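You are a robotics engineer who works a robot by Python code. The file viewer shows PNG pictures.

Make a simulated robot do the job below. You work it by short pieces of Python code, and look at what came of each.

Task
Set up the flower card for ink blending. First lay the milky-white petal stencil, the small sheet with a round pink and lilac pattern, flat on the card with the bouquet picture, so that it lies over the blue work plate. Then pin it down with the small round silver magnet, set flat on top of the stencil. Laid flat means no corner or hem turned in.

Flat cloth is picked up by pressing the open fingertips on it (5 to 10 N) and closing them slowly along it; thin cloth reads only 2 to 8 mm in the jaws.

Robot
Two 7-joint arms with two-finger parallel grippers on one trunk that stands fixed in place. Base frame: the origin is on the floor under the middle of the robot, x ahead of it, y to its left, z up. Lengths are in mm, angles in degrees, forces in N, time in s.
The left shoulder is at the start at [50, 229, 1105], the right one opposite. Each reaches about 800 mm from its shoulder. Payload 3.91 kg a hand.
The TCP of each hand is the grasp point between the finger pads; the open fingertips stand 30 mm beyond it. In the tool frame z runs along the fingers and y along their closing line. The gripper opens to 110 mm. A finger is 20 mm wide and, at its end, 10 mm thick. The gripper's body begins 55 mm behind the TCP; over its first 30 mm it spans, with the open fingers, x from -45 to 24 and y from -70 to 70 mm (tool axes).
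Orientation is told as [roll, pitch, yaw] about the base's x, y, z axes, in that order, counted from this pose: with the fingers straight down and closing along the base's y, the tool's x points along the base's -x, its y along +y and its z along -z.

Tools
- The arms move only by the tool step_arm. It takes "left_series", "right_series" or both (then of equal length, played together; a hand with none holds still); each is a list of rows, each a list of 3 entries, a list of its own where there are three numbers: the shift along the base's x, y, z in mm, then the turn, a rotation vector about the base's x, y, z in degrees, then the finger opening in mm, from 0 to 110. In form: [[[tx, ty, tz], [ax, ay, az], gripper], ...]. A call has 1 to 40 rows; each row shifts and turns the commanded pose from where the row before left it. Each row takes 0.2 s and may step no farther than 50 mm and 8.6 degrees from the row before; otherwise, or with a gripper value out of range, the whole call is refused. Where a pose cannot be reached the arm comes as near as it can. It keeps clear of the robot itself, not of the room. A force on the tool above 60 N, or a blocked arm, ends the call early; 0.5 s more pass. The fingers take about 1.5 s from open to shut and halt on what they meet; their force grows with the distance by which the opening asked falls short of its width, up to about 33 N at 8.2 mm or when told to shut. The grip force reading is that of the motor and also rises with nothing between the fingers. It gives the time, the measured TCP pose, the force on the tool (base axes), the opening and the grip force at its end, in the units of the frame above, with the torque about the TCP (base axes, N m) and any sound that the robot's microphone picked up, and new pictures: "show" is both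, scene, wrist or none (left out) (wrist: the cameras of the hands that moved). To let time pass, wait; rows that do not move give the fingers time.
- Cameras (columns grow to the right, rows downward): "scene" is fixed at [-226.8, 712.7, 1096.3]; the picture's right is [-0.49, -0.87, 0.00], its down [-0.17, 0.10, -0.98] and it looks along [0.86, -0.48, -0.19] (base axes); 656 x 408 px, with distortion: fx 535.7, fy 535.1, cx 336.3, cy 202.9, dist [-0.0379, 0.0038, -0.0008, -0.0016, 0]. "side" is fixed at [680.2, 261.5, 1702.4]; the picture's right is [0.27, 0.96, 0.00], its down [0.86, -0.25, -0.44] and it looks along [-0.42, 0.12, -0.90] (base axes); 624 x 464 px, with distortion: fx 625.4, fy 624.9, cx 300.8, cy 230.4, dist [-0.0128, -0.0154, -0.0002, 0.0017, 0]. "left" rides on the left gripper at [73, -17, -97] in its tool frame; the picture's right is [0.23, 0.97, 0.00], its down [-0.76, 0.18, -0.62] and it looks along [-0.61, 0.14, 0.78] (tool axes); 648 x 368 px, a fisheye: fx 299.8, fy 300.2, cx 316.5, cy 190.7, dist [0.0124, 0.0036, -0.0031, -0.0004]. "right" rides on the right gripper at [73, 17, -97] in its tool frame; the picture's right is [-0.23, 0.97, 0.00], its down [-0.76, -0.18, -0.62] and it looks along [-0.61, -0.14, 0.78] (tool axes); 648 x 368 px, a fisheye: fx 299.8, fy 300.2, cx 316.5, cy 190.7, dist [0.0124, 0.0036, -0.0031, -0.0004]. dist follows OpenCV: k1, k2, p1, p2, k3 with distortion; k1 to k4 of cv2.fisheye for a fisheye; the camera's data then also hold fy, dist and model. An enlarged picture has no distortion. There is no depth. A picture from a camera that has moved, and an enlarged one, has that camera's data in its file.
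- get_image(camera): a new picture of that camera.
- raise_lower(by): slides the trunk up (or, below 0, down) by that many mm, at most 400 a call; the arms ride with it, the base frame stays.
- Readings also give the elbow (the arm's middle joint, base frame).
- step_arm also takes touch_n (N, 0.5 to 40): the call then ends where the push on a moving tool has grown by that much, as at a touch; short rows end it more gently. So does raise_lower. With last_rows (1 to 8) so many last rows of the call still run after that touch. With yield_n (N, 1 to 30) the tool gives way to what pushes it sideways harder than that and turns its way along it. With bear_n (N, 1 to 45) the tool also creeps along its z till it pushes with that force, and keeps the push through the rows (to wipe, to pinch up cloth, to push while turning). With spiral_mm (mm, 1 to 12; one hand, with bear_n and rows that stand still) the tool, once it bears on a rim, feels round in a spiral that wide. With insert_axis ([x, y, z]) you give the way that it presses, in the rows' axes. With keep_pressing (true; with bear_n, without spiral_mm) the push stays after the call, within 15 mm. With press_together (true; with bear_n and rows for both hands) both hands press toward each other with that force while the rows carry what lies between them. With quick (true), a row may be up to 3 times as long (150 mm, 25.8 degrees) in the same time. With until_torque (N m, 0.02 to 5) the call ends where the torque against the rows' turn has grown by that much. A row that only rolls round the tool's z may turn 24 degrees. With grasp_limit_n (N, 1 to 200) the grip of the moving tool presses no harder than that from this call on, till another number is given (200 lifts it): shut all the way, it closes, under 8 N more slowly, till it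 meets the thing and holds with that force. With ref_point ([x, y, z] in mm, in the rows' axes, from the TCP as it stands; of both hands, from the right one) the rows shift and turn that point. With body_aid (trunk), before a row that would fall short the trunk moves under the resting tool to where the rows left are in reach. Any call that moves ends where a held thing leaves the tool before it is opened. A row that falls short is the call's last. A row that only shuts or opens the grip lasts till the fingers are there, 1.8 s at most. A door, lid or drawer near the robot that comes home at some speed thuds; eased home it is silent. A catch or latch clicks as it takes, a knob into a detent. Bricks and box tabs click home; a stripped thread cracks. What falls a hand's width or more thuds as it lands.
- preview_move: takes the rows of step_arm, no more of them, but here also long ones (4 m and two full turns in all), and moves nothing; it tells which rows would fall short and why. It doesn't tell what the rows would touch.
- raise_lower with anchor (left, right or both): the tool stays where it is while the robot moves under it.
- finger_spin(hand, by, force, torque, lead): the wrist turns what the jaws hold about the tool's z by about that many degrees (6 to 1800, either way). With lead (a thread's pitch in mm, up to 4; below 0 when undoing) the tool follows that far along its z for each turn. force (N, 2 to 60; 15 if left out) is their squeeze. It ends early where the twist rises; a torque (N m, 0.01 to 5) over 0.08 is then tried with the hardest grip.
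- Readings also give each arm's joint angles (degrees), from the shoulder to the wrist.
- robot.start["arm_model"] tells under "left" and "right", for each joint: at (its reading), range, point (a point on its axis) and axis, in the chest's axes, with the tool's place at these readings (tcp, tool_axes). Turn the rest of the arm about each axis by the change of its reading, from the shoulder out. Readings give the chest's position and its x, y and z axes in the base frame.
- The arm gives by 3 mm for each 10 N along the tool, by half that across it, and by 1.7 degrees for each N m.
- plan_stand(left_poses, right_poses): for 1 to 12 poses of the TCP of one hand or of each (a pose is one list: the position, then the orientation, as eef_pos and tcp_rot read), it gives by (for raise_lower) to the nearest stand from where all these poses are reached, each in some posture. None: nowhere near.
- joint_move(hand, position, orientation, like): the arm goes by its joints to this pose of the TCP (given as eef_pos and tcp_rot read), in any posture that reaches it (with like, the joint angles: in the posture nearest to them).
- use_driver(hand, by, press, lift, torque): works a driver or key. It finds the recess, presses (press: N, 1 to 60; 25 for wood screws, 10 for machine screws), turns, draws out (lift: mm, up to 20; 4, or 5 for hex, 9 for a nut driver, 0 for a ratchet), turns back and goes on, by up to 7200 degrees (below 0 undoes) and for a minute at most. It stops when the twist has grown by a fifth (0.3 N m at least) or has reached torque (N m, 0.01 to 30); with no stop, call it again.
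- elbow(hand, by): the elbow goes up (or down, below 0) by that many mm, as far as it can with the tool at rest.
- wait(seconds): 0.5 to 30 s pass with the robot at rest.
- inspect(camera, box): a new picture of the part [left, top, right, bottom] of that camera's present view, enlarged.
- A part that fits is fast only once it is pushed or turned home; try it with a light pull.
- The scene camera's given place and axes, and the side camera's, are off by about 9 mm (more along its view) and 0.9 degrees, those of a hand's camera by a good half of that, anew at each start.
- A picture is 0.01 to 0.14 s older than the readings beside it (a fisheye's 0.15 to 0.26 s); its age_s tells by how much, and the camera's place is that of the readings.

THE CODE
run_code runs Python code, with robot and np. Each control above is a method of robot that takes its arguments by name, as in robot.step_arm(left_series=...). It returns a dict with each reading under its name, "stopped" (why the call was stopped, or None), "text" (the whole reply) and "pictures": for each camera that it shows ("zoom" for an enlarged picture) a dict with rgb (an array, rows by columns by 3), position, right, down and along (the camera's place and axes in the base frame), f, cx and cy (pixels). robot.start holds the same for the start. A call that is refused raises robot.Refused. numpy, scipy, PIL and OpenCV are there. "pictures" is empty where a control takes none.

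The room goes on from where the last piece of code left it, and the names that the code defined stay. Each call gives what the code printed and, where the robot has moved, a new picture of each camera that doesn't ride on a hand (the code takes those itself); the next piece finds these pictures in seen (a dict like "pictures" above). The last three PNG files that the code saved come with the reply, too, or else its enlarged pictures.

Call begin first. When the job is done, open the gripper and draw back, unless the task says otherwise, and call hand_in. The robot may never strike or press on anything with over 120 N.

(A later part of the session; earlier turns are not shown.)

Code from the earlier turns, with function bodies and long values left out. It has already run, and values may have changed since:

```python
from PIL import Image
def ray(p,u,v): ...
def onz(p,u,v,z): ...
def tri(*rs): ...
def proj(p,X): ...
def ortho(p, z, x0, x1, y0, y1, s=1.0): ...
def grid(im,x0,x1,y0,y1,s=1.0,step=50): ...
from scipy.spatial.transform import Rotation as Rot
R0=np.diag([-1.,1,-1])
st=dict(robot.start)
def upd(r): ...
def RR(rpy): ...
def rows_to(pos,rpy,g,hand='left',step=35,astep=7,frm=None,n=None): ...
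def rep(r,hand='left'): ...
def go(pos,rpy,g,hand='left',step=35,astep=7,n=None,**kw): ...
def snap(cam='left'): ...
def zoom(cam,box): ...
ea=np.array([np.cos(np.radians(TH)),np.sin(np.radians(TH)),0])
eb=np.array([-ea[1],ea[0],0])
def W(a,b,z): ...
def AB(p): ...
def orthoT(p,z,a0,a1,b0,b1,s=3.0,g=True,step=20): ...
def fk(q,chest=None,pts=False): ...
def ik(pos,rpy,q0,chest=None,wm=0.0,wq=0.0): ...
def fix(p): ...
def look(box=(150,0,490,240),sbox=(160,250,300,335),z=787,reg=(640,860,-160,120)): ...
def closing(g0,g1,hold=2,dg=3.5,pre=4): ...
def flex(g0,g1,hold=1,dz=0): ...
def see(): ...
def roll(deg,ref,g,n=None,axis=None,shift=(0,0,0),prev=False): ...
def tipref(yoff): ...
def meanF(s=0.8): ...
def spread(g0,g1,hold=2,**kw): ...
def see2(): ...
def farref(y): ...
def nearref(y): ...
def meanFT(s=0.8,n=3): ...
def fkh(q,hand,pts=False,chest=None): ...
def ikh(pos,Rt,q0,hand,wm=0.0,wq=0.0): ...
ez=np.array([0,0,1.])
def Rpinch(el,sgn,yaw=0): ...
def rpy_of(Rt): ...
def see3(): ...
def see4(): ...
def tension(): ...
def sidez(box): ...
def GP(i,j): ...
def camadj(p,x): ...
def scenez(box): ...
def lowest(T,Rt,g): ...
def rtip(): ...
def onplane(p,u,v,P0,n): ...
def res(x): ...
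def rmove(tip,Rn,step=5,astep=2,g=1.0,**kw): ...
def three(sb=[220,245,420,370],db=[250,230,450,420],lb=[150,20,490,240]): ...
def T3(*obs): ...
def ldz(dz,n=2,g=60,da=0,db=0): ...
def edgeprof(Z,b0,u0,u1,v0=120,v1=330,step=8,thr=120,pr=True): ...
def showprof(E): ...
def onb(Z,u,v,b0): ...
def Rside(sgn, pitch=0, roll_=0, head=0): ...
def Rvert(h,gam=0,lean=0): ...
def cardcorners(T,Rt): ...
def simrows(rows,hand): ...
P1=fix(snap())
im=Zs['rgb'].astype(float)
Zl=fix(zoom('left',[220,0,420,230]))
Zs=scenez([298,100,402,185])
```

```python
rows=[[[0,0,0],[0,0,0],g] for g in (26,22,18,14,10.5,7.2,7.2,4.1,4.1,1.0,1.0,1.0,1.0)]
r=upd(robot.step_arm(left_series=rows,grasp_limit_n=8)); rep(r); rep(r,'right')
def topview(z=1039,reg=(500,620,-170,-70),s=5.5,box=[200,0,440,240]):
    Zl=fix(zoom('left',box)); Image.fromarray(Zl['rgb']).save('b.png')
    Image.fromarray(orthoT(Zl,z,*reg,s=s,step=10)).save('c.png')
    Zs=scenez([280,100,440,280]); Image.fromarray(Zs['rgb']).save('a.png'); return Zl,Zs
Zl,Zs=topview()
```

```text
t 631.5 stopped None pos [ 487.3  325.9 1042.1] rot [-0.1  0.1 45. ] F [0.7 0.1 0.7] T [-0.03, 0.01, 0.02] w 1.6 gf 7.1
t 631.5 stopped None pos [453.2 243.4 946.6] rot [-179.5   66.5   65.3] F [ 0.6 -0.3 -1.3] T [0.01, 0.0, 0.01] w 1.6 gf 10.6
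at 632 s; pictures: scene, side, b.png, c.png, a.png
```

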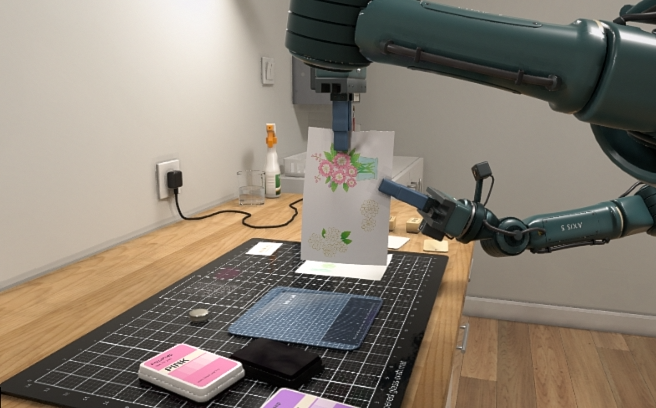

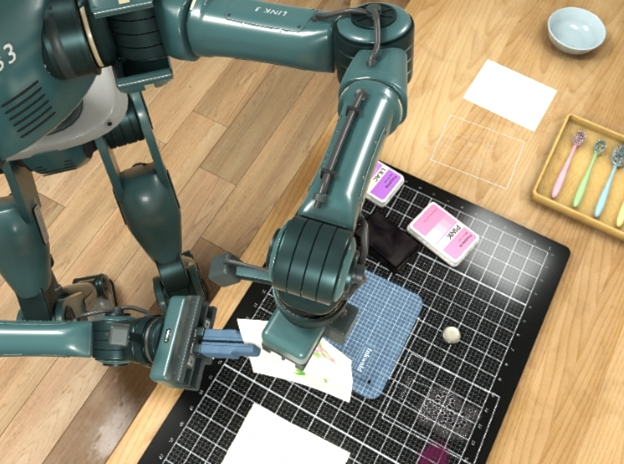

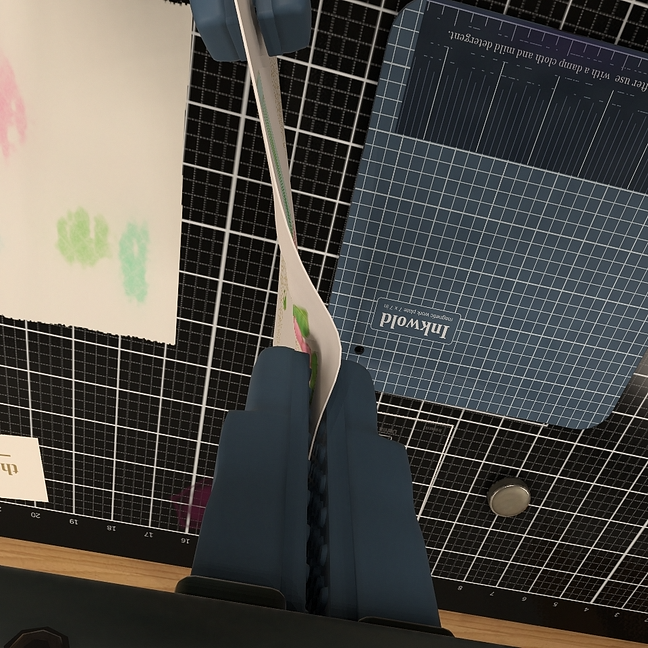

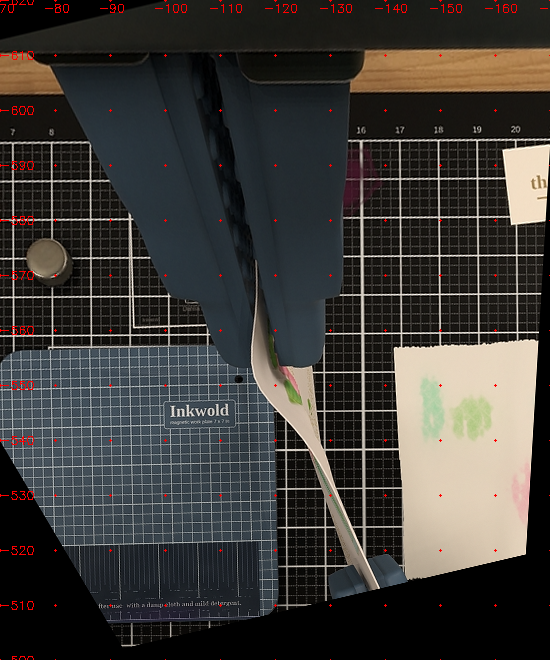

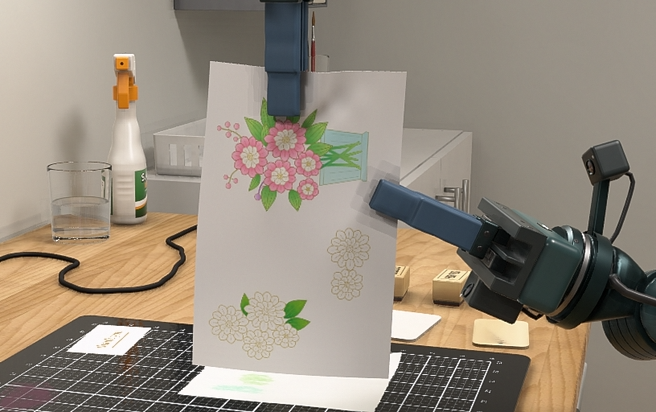

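```python
Zs=scenez([298,100,402,185]); im=Zs['rgb'].astype(float)
Image.fromarray(np.clip((im-70)*2.0,0,255).astype(np.uint8)).save('a.png')
Zl=fix(zoom('left',[270,50,370,170])); Image.fromarray(Zl['rgb']).save('b.png')
Zr=zoom('right',[130,0,510,260]); Image.fromarray(Zr['rgb']).save('c.png')
print(AB(Zl['position']),AB(st['left_eef_pos']))
```

```text
[ 511.  -129.8 1136.7] [ 575.  -114.1 1042.1]
at 632 s; pictures: a.png, b.png, c.png
```

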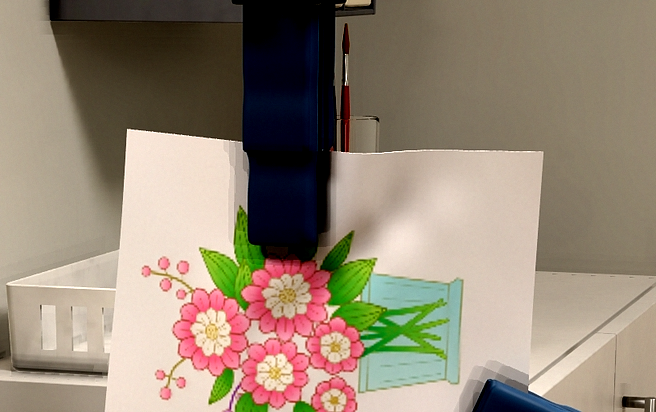

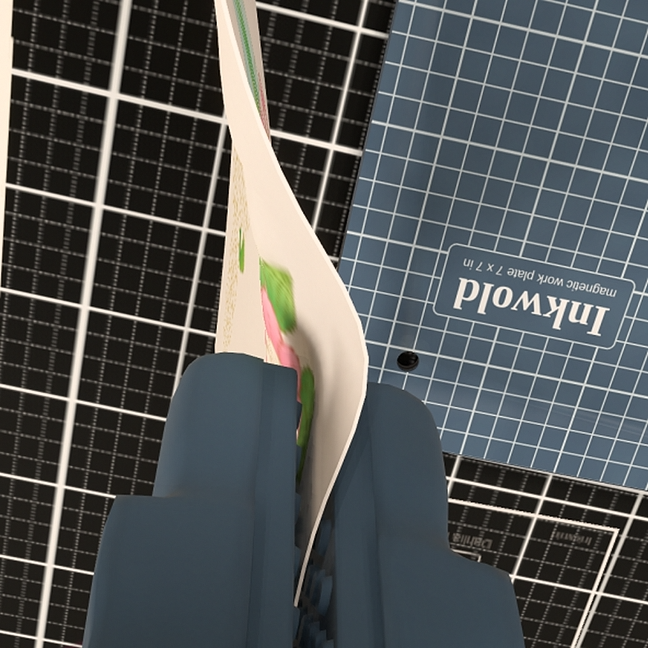

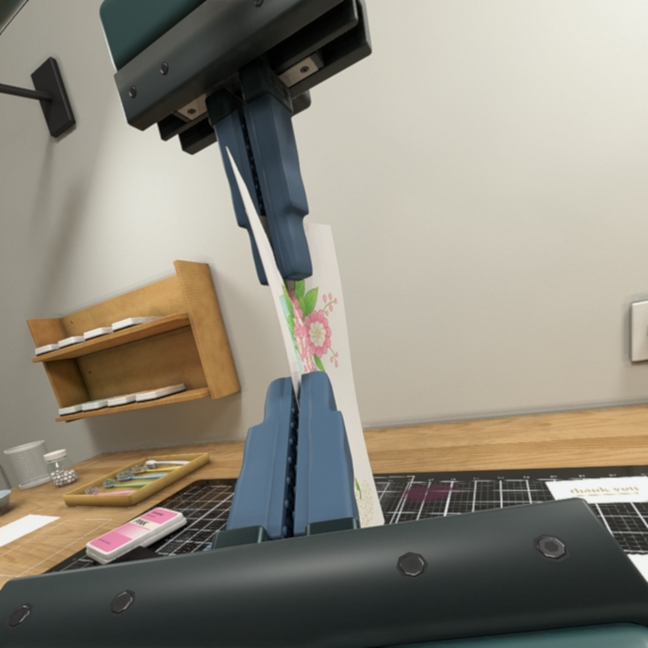

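```python
RgripT=np.array(st['right_eef_pos']); RgripR=RR(st['right_tcp_rot']).as_matrix()@R0
LgripT=np.array(st['left_eef_pos']); LgripR=list(st['left_tcp_rot'])
rows=[[[0,0,0],[0,0,0],g] for g in (4.5,4.5,8,12,16,20,26,32,40,40,40)]
r=upd(robot.step_arm(right_series=rows)); rep(r); rep(r,'right')
Zl,Zs=topview()
```

```text
t 634.5 stopped None pos [ 487.3  325.9 1042. ] rot [-0.1  0.  45. ] F [ 1.   0.4 -0.3] T [0.02, -0.01, 0.01] w 1.6 gf 6.8
t 634.5 stopped None pos [453.2 243.5 946.7] rot [-179.6   66.5   65.3] F [ 0.   0.1 -0.1] T [0.04, -0.02, 0.02] w 39.6 gf 0.1
at 635 s; pictures: scene, side, b.png, c.png, a.png
```

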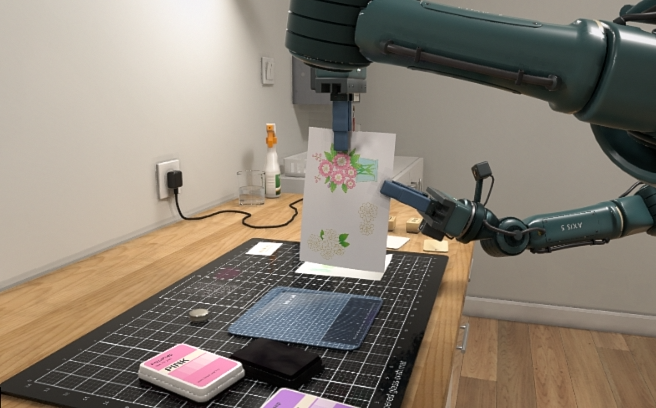

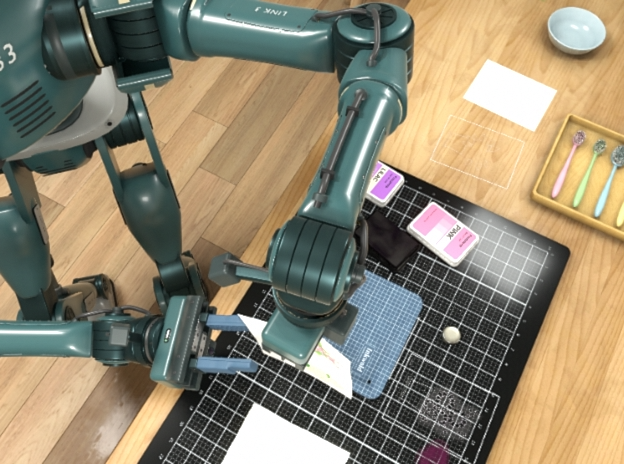

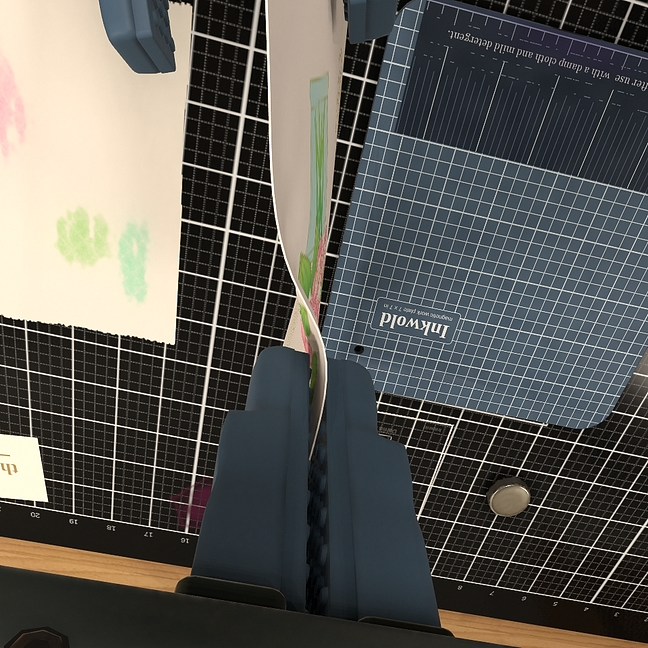

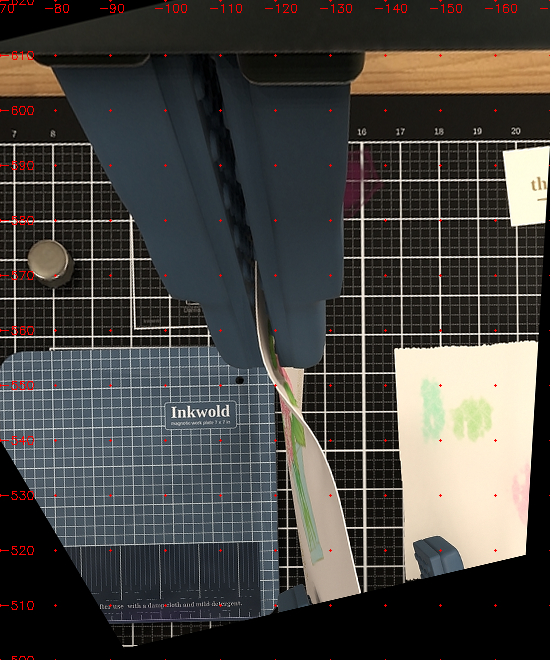

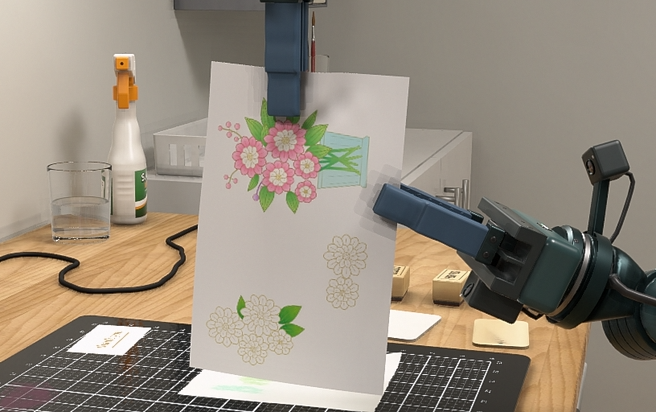

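```python
def rstep(d,n,g,rv=(0,0,0),hold=0,**kw):
    rows=[[list(map(float,np.array(d)/n)),list(map(float,np.array(rv)/n)),float(g)]]*n+[[[0,0,0],[0,0,0],float(g)]]*hold
    r=upd(robot.step_arm(right_series=rows,**kw))
    Rq=RR(st['right_tcp_rot']).as_matrix()@R0
    s=''
    if 'right_mean force' in r and hold: s='RF %s LF %s'%(AB(r['right_mean force']).round(2),AB(r['left_mean force']).round(2))
    print(r['stopped'],'tip',AB(np.array(st['right_eef_pos'])+30*Rq[:,2]),s,'Lw',r['left_width']); return r
r=rstep(12*eb-5*RgripR[:,2],3,56,hold=3)
r=rstep(-45*RgripR[:,2],8,56,hold=3)
Zl,Zs=topview()
```

```text
None tip [ 515.5 -129.   956.6] RF [ 0.  -0.1  0.1] LF [-0.2  0.3 -0.1] Lw 1.6
None tip [ 475.3 -143.7  937.8] RF [ 0.2 -0.2 -0.2] LF [ 0.1  0.2 -0.2] Lw 1.6
at 638 s; pictures: scene, side, b.png, c.png, a.png
```

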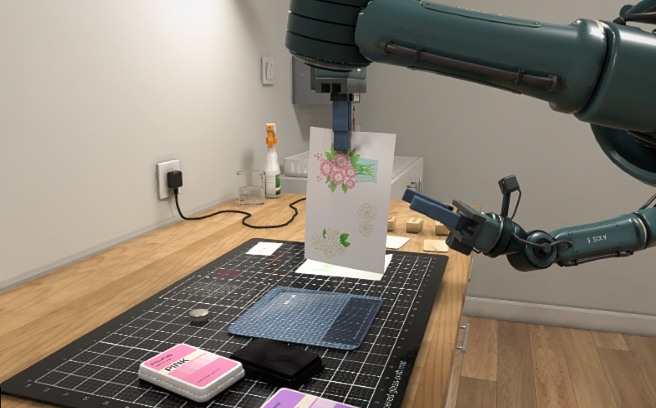

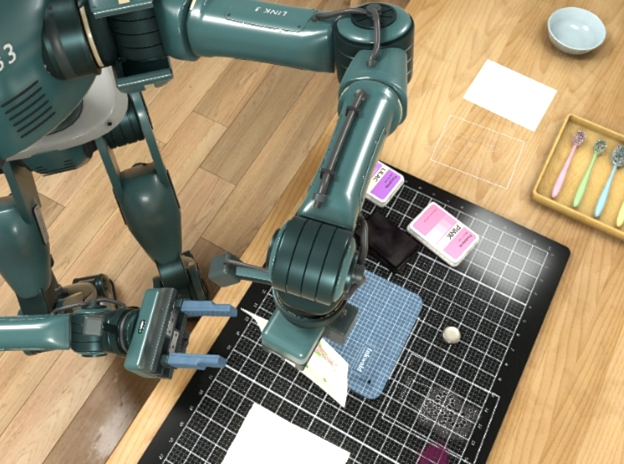

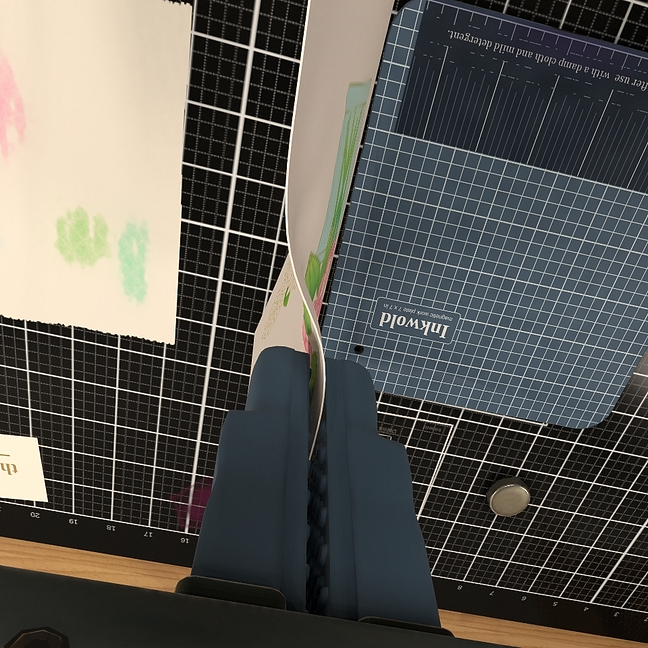

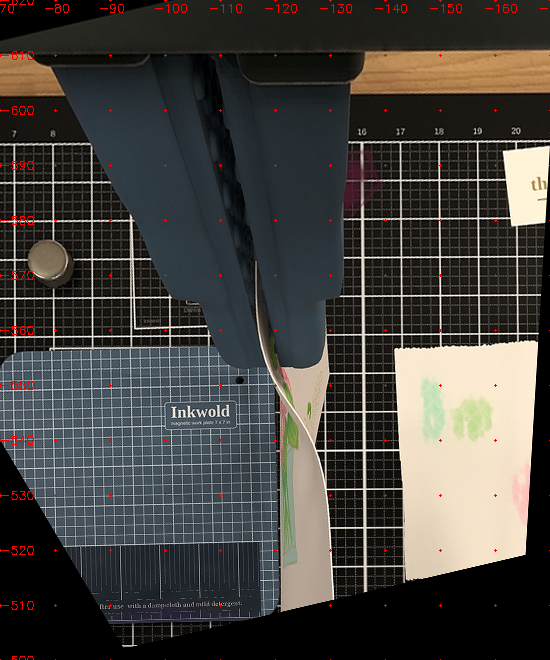

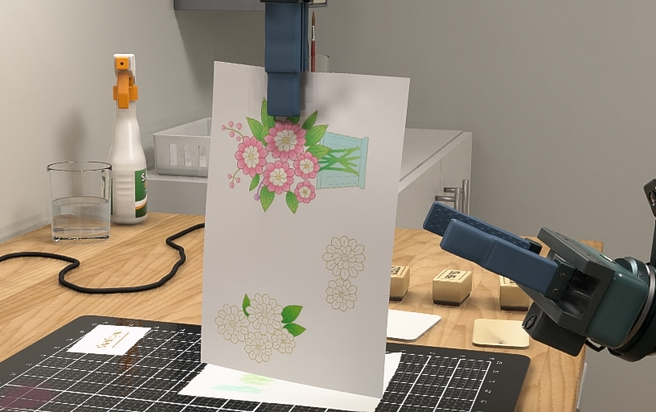

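```python
print('near top corner',onb(Zs,409,76,-131),'far top',onb(Zs,215,62,-120))
def Rpush(h,up=0):
    f=Rot.from_rotvec(ez*np.radians(h)).apply(ea)
    z=np.cos(np.radians(up))*f+np.sin(np.radians(up))*ez
    x=-np.sin(np.radians(up))*f+np.cos(np.radians(up))*ez
    return np.stack([x,np.cross(z,x),z],1)
qR=np.array(st['right_joint angles'])
for h in (50,60,70):
    Rp=Rpush(h,10)
    Tn=W(520,-160,1030)-30*Rp[:,2]
    T0=np.array(st['right_eef_pos']); Tm=W(445,-200,1000)
    rows=rows_to(Tm,st['right_tcp_rot'],1.0,'right',step=20)+rows_to(Tn,rpy_of(Rp),1.0,'right',step=20,astep=6,frm=(Tm,st['right_tcp_rot']))
    rows+=rows_to(W(538,-95,1030)-30*Rp[:,2],rpy_of(Rp),1.0,'right',step=10,frm=(Tn,rpy_of(Rp)))
    print(h,len(rows),robot.preview_move(right_series=rows)['text'][:400])
    q,e=ikh(W(538,-95,1030)-30*Rp[:,2],Rp,qR,'right',wm=1.0,wq=0.01); print(q.round(0),e)
```

```text
near top corner [ 494.3 -131.  1037.1] far top [ 624.5 -120.  1043.6]
50 18 every row is in reach
[  88.   -8. -110.   63. -124.  -37.   40.] 0.013422155242689358
60 20 every row is in reach
[  88.  -14. -115.   48. -135.  -53.   57.] 0.01916929670484961
70 21 right hand would fall short: row 21 (row 21: joint 2, 5 at its end (1 is at the shoulder); short by 10.0 mm and 0.0 degrees; the last pose is in reach with the trunk moved by -50.0 mm; with body_aid the robot looks for a place from which the rows are in reach)
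[  80.  -23.  -99.   24. -164.  -69.   75.] 2.712524334627072
at 638 s; pictures: scene, side
```

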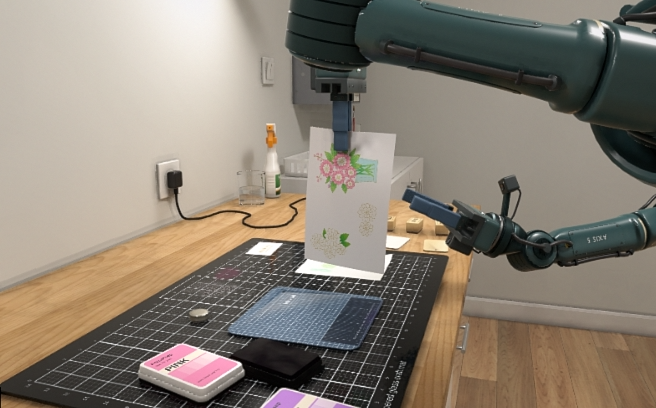

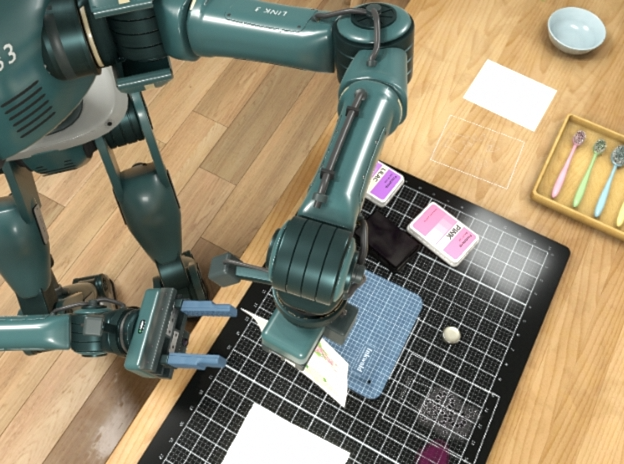

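```python
Rp=Rpush(55,0)
T0=np.array(st['right_eef_pos']); Tm=W(440,-205,975)
rows=rows_to(Tm,st['right_tcp_rot'],30,'right',step=15)
rows2=rows_to(W(512,-165,1030)-30*Rp[:,2],rpy_of(Rp),1.0,'right',step=10,astep=4,frm=(Tm,st['right_tcp_rot']))
rows3=rows_to(W(538,-95,1030)-30*Rp[:,2],rpy_of(Rp),1.0,'right',step=10,frm=(W(512,-165,1030)-30*Rp[:,2],rpy_of(Rp)))
print(robot.preview_move(right_series=rows+rows2+rows3)['text'])
r=upd(robot.step_arm(right_series=rows+rows2)); rep(r,'right'); print(r['right_joint angles'],AB(r['left_eef_pos']))
Zl,Zs=topview(reg=(490,600,-180,-70))
```

```text
solution.py:74: UserWarning: Gimbal lock detected. Setting third angle to zero since it is not possible to uniquely determine all angles.
every row is in reach
t 641.8 stopped None pos [ 483.5  217.1 1030. ] rot [ -40.1   89.8 -120.2] F [-0.3 -1.  -0.1] T [-0.03, -0.03, 0.01] w 4.9 gf 0.1
[99.7, -2.5, -122.1, 64.1, -130.8, -46.5, 56.6] [ 575.  -114.3 1041.9]
at 642 s; pictures: scene, side, b.png, c.png, a.png
```

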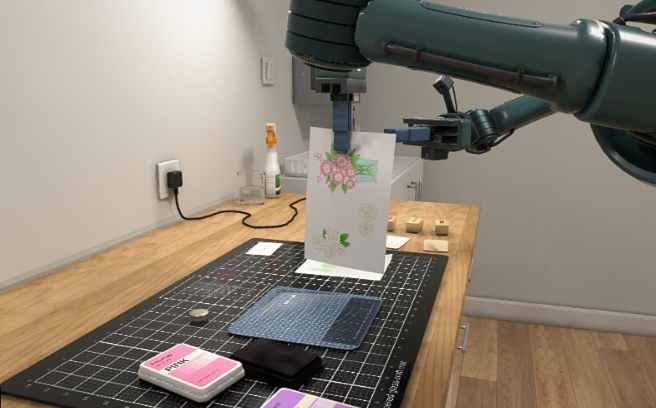

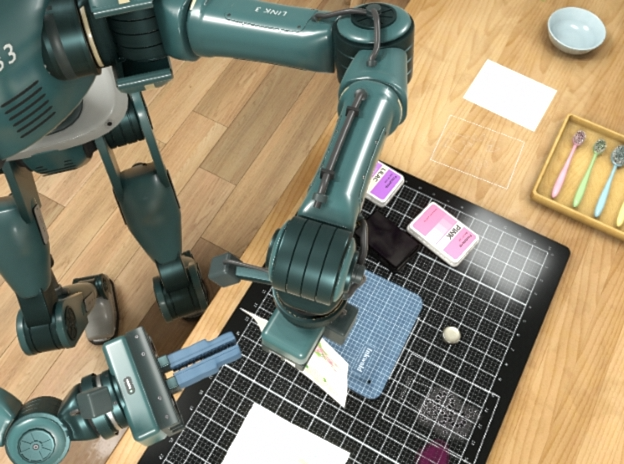

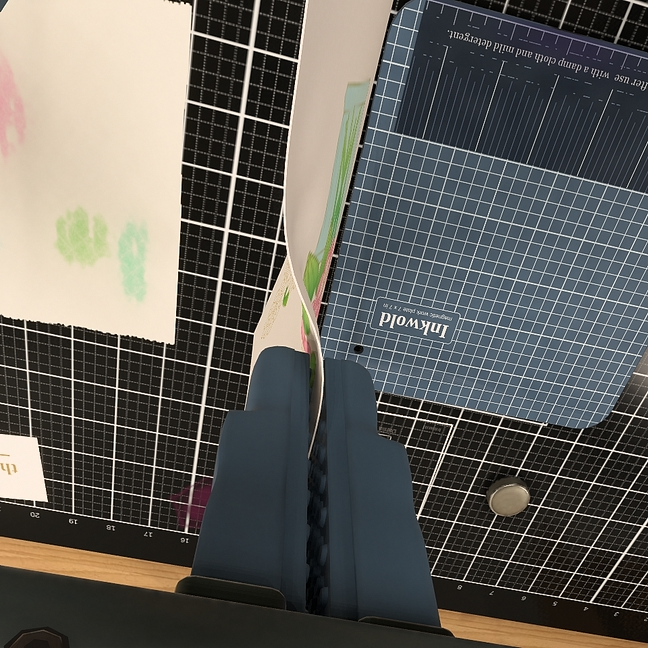

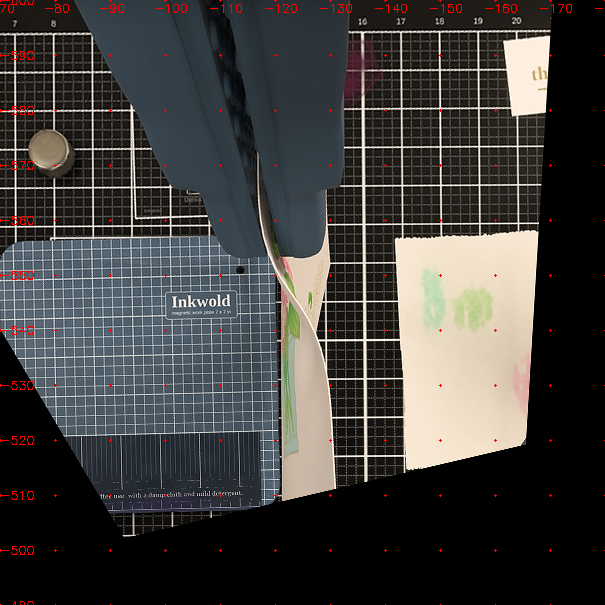

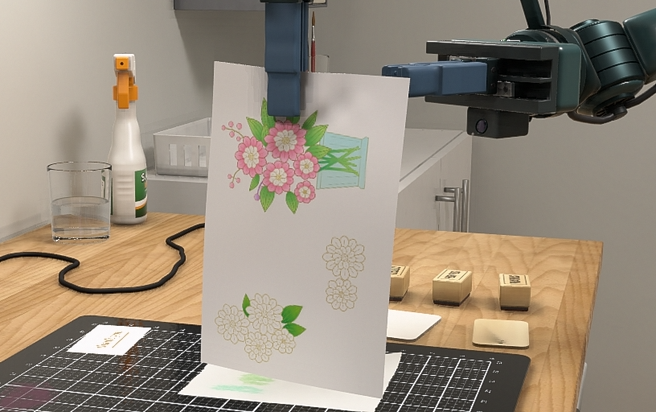

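```python
def rtipnow():
    Rq=RR(st['right_tcp_rot']).as_matrix()@R0; return np.array(st['right_eef_pos'])+30*Rq[:,2]
def pushto(a,b,z=1029,step=3,hold=3,g=1.0):
    d=W(a,b,z)-rtipnow(); n=max(1,int(np.ceil(np.linalg.norm(d)/step)))
    return rstep(d,n,g,hold=hold)
print(robot.preview_move(right_series=rows_to(W(527,-140,1029)-30*Rp[:,2],rpy_of(Rp),1.0,'right',step=5))['text'])
for a,b in ((527,-142),(527,-128),(527,-118),(527,-109)):
    r=pushto(a,b)
    if r['stopped'] or np.linalg.norm(r['right_mean force'])>2.8: break
print(r['right_width'])
Zl,Zs=topview(reg=(490,600,-170,-60))
```

```text
every row is in reach
None tip [ 528.3 -141.8 1029.3] RF [ 0.   0.5 -0.1] LF [0.2 0.  0.2] Lw 1.6
None tip [ 526.2 -129.3 1028.4] RF [-0.  0. -0.] LF [-0.1  0.2 -0. ] Lw 1.6
None tip [ 525.9 -118.4 1029.3] RF [ 0.2 -0.2 -0.1] LF [ 0.5  0.3 -0.4] Lw 1.6
None tip [ 526.7 -108.  1031.2] RF [ 0.  -0.5  0. ] LF [-0.   0.4  0.2] Lw 1.6
0.0
at 649 s; pictures: scene, side, b.png, c.png, a.png
```

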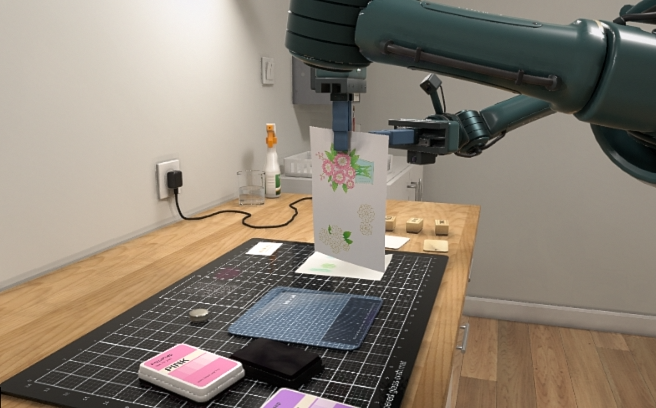

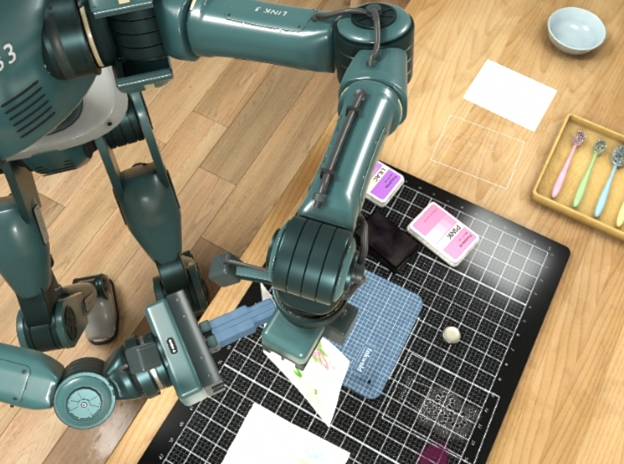

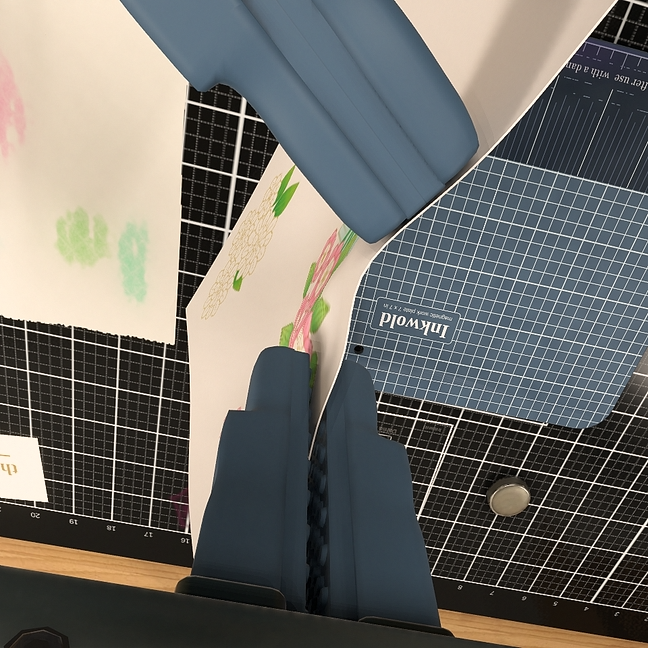

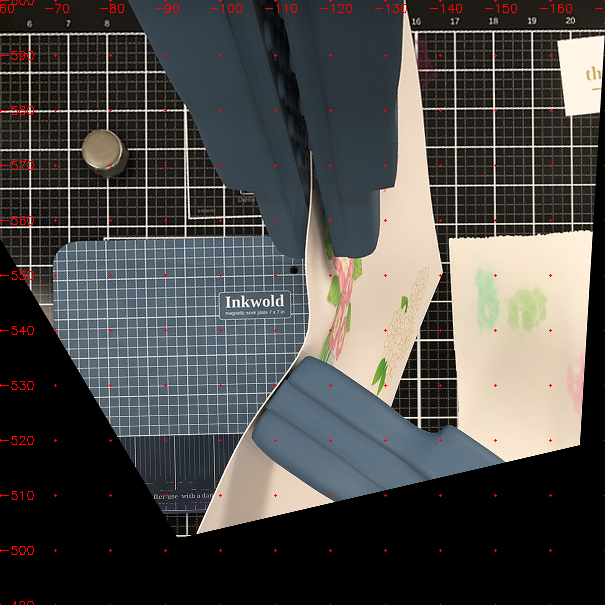

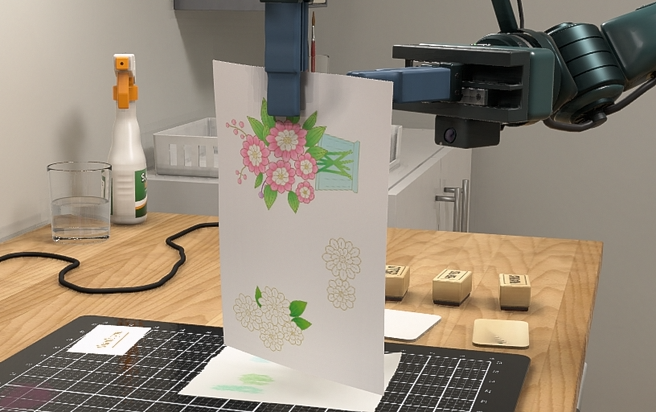

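```python
def bendtry(phis,rad=20,fmax=3.0):
    V=np.array([560,-116.])
    for ph in phis:
        c=V+rad*np.array([-np.cos(np.radians(ph)),np.sin(np.radians(ph))])+np.array([-8.2,7.3])
        r=pushto(c[0],c[1],step=2)
        if r['stopped'] or np.linalg.norm(r['right_mean force'])>fmax: break
    Zl=fix(zoom('left',[200,0,440,240])); A=orthoT(Zl,1039,500,590,-145,-65,s=5,step=10); Zs=scenez([280,100,440,280])
    for ph in [p for p in (30,10,-10) if p<phis[-1]-8]:
        c=V+(rad+2)*np.array([-np.cos(np.radians(ph)),np.sin(np.radians(ph))])+np.array([-8.2,7.3])
        pushto(c[0],c[1],step=4,hold=0)
    pushto(528,-146,step=5,hold=5)
    Zl2=fix(zoom('left',[200,0,440,240])); B=orthoT(Zl2,1039,500,590,-145,-65,s=5,step=10); Zs2=scenez([280,100,440,280])
    Image.fromarray(np.hstack([A,B])).save('c.png'); Image.fromarray(Zs['rgb']).save('a.png'); Image.fromarray(Zs2['rgb']).save('b.png')
    return Zl,Zl2
_=bendtry([10,20,30])
```

```text
None tip [ 532.8 -107.2 1026. ] RF [-1.1 -0.2  0.3] LF [ 1.4  0.2 -0.3] Lw 1.6
None tip [ 532.7 -102.  1029.3] RF [-0.1 -1.1  0.3] LF [-0.1  1.   0.3] Lw 1.6
None tip [ 534.1  -97.6 1029.9] RF [-0.1 -1.5  0.1] LF [-0.1  1.  -0.1] Lw 1.6
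None tip [ 531.  -104.8 1028. ]  Lw 1.6
None tip [ 530.  -112.7 1030.4]  Lw 1.6
None tip [ 528.1 -145.5 1028.8] RF [0.1 0.1 0.1] LF [-0.3  0.1  0.3] Lw 1.6
at 657 s; pictures: scene, side, c.png, a.png, b.png
```

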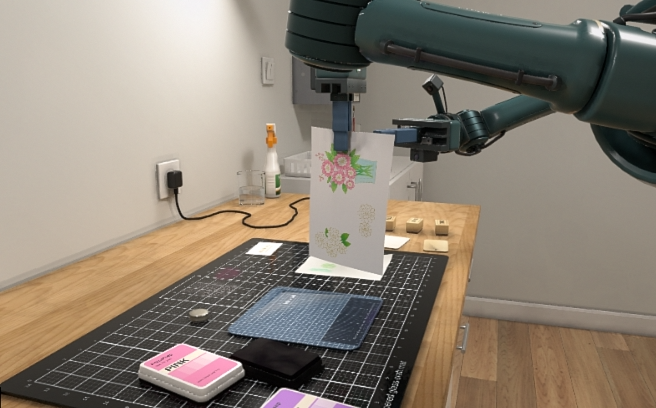

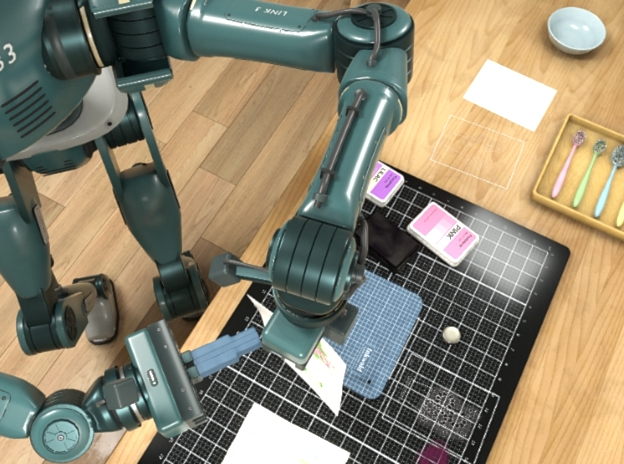

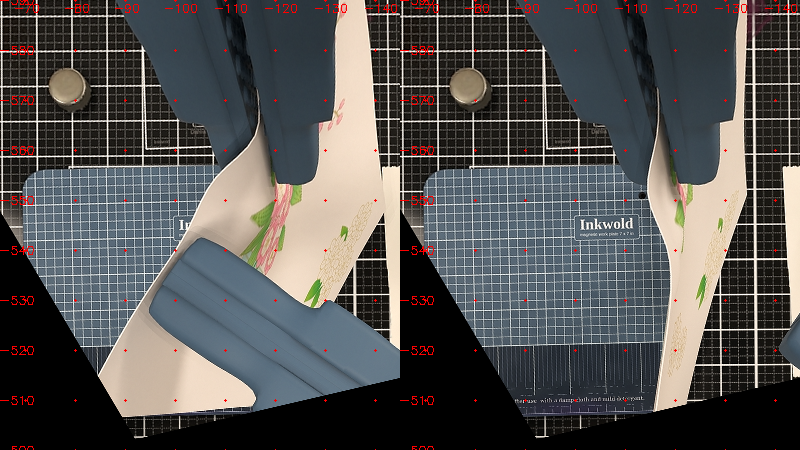

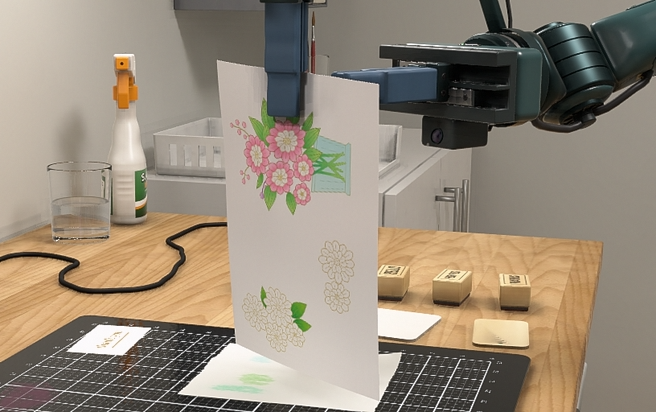

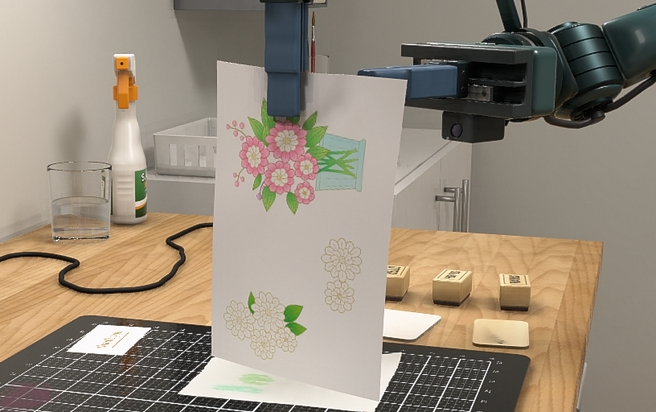

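```python
Rg=Rvert(0,0)[0]
Rg=Rpush(10,15)
r=pushto(500,-185,1020,step=10,hold=0,g=30)
tp=W(462,-118,975)
rows=rows_to(W(455,-170,990)-30*Rg[:,2],rpy_of(Rg),40,'right',step=12,astep=5)
rows+=rows_to(tp-30*Rg[:,2],rpy_of(Rg),40,'right',step=12,frm=(W(455,-170,990)-30*Rg[:,2],rpy_of(Rg)))
pv=robot.preview_move(right_series=rows)['text']; print(pv)
if 'every' in pv:
    r=upd(robot.step_arm(right_series=rows)); rep(r,'right'); print(r['right_joint angles'])
Zs=scenez([280,100,440,280]); Zr=zoom('right',[130,0,510,300]); Zd=sidez([210,270,370,430])
Image.fromarray(Zs['rgb']).save('a.png');Image.fromarray(Zr['rgb']).save('b.png');Image.fromarray(Zd['rgb']).save('c.png')
```

```text
None tip [ 500.  -186.  1019.6]  Lw 1.6
every row is in reach
t 662.6 stopped None pos [393.1 219.5 968.9] rot [178.8  74.7  54. ] F [ 0.2  0.6 -0.1] T [-0.02, 0.02, 0.02] w 40.2 gf 0.1
[63.9, 3.1, -101.5, 99.5, -54.8, -50.6, -67.0]
at 663 s; pictures: scene, side, a.png, b.png, c.png
```

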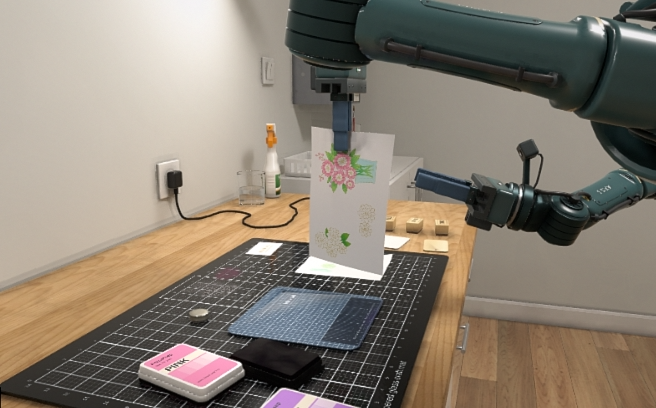

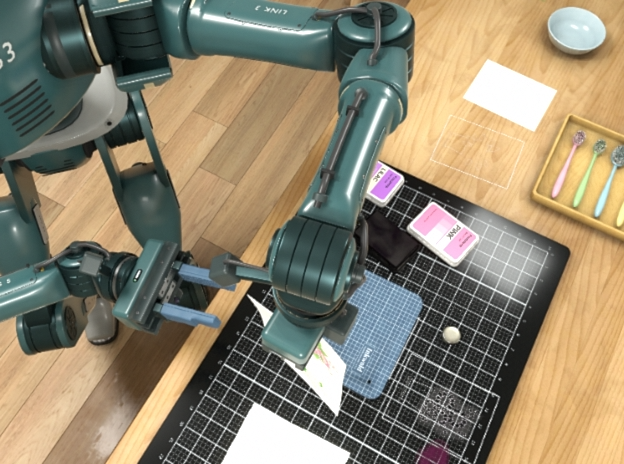

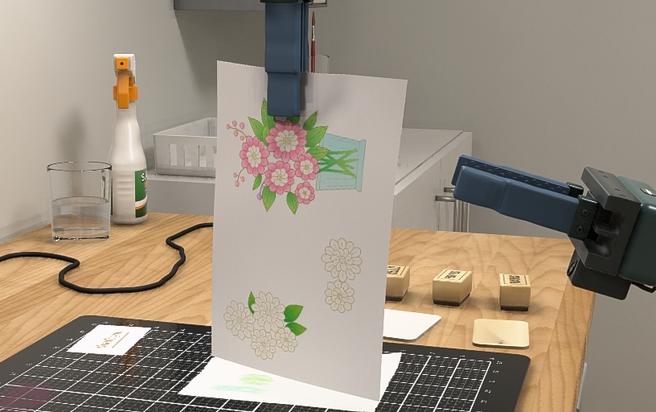

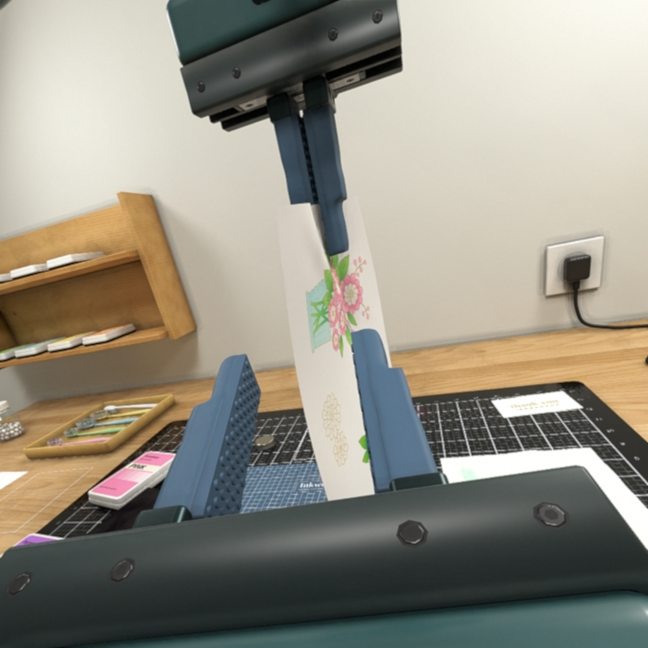

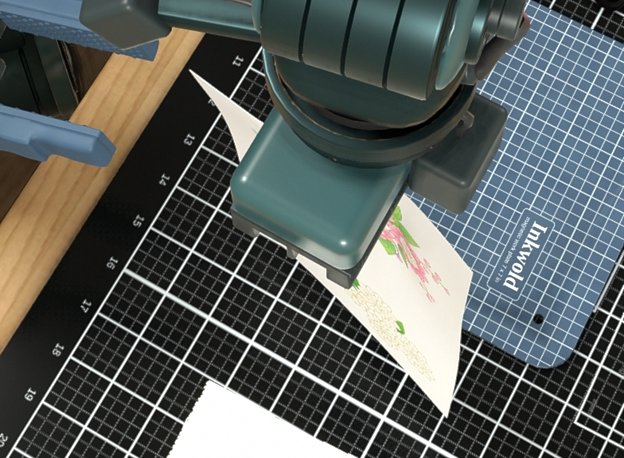

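```python
print('nT',T3((Zs,407,80),(Zd,189,69),(Zr,277,204)), T3((Zs,407,80),(Zd,189,69)))
print('fT',T3((Zs,217,60),(Zd,473,270),(Zr,359,196)))
print('fB',T3((Zs,211,354),(Zd,447,417)))
def edge2(Za,ua,va,Zb,p1,p2):
    o,d=ray(Za,ua,va); ob,d1=ray(Zb,*p1); _,d2=ray(Zb,*p2); n=np.cross(d1,d2)
    t=((ob-o)@n)/(d@n); return o+t*d
for (u,v),(p1,p2) in [((402,125),((283,270),(288,320))),((395,170),((288,320),(296,365))),((390,215),((296,365),(310,430))),((385,290),((310,430),(326,495)))]:
    print(AB(edge2(Zs,u,v,Zr,p1,p2)))
print('vase base',T3((Zs,362,190),(Zr,313,352)),'vase base top',T3((Zs,366,141),(Zr,306,292)))
print('flower',T3((Zs,286,141),(Zr,336,292)),T3((Zs,343,257),(Zr,330,412)))
```

```text
nT (array([ 491.1, -109. , 1033.4]), array([2.8, 2.2, 3.2])) (array([ 492. , -112. , 1035.9]), array([0., 0.]))
fT (array([ 626.6, -127.5, 1040.8]), array([3.8, 2.4, 4.1]))
fB (array([ 636.9, -145. ,  830.3]), array([0.2, 0.2]))
[ 492.6 -102.3 1008.2]
[495.3 -97.3 979.9]
[497.3 -94.9 951.1]
[499.  -93.3 902. ]
vase base (array([ 516.4, -100.3,  962.6]), array([2.9, 2.9])) vase base top (array([ 515.7, -103.8,  994.3]), array([2.5, 2.5]))
flower (array([ 570.2, -108.1,  988.2]), array([5.8, 5.8])) (array([527.8, -98.8, 918.8]), array([1.9, 1.9]))
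at 663 s; pictures: none, as the robot has not moved
```

```python
Rg=Rvert(-10,0)[0]
tp=W(517,-105,958); pre=tp-40*Rg[:,2]
rows=rows_to(pre-30*Rg[:,2],rpy_of(Rg),40,'right',step=10,astep=4)
rows2=rows_to(tp-30*Rg[:,2],rpy_of(Rg),40,'right',step=6,frm=(pre-30*Rg[:,2],rpy_of(Rg)))
pv=robot.preview_move(right_series=rows+rows2)['text']; print(pv)
if 'every' in pv:
    r=upd(robot.step_arm(right_series=rows+rows2)); rep(r,'right'); print(r['right_joint angles'],AB(rtipnow()))
Zs=scenez([280,100,440,280]); Zr=zoom('right',[180,30,460,280]); Zd=sidez([210,270,370,430])
Image.fromarray(Zs['rgb']).save('a.png');Image.fromarray(Zr['rgb']).save('b.png');Image.fromarray(Zd['rgb']).save('c.png')
```

```text
every row is in reach
t 665.5 stopped None pos [417.6 274.6 946. ] rot [-179.1   66.8   35.6] F [ 0.2 -0.4  0.6] T [0.0, 0.02, 0.0] w 40.2 gf 0.0
[53.6, -17.0, -100.7, 71.8, -63.5, -67.1, -68.1] [ 516.6 -106.1  957.8]
at 666 s; pictures: scene, side, a.png, b.png, c.png
```

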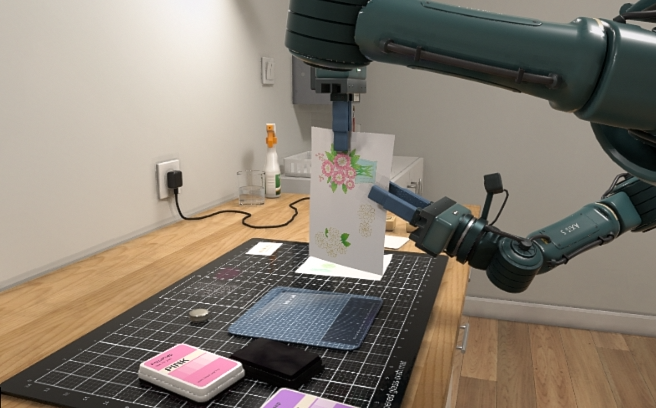

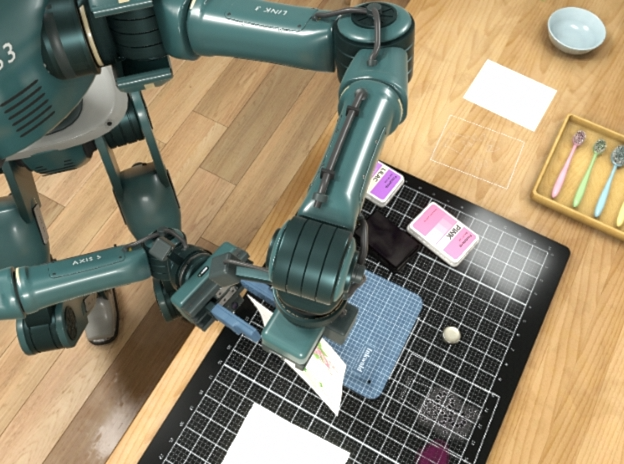

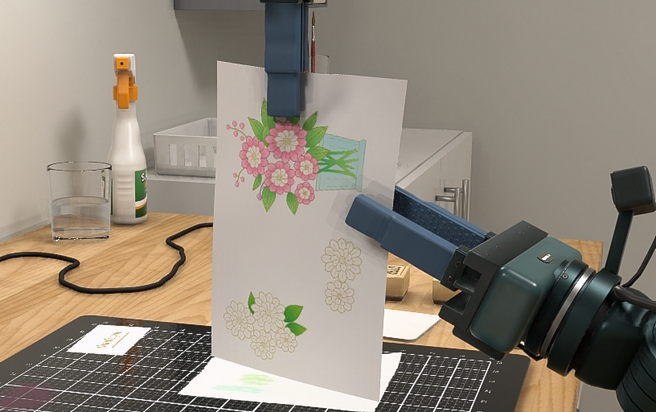

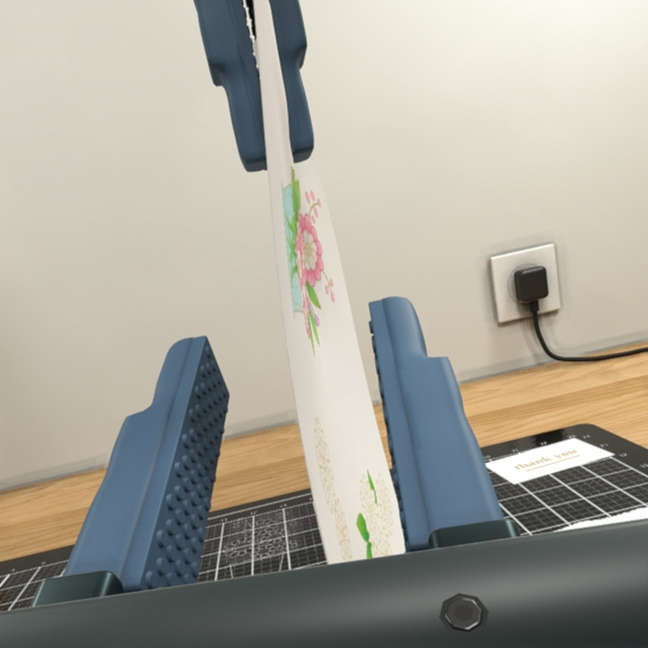

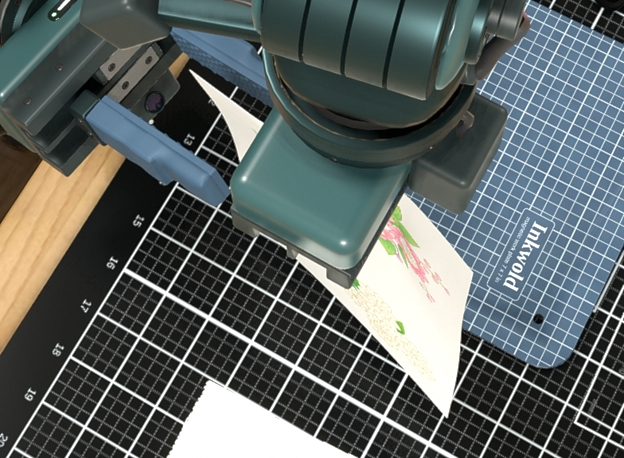

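```python
def pinch(hand,g0=30):
    gs=[g for g in (34,28,22,18,14,10.5,7.2,7.2,4.1,4.1,1.0,1.0,1.0,1.0) if g<g0]
    r=upd(robot.step_arm(**{hand+'_series':[[[0,0,0],[0,0,0],g] for g in gs]},grasp_limit_n=8)); rep(r,hand); return r
def unpinch(hand,g1=30):
    gs=[g for g in (4.5,4.5,8,12,16,20,26,32,40) if g<g1]+[g1]*3
    r=upd(robot.step_arm(**{hand+'_series':[[[0,0,0],[0,0,0],g] for g in gs]})); rep(r,hand); return r
r=pinch('right',40)
assert 1.2<r['right_width']<2.5 and r['right_finger_force']>4
r=unpinch('left',34)
Zl,Zs=topview(reg=(490,620,-160,-70),s=5)
```

```text
t 669.9 stopped None pos [417.6 274.5 946.1] rot [-179.1   66.8   35.8] F [-0.5  0.5 -0.3] T [-0.03, 0.0, 0.0] w 1.5 gf 8.1
t 672.7 stopped None pos [ 487.1  326.1 1041.6] rot [-0.1  0.  45. ] F [ 0.3 -0.2  0.7] T [-0.01, 0.01, -0.01] w 36.7 gf 0.1
at 673 s; pictures: scene, side, b.png, c.png, a.png
```

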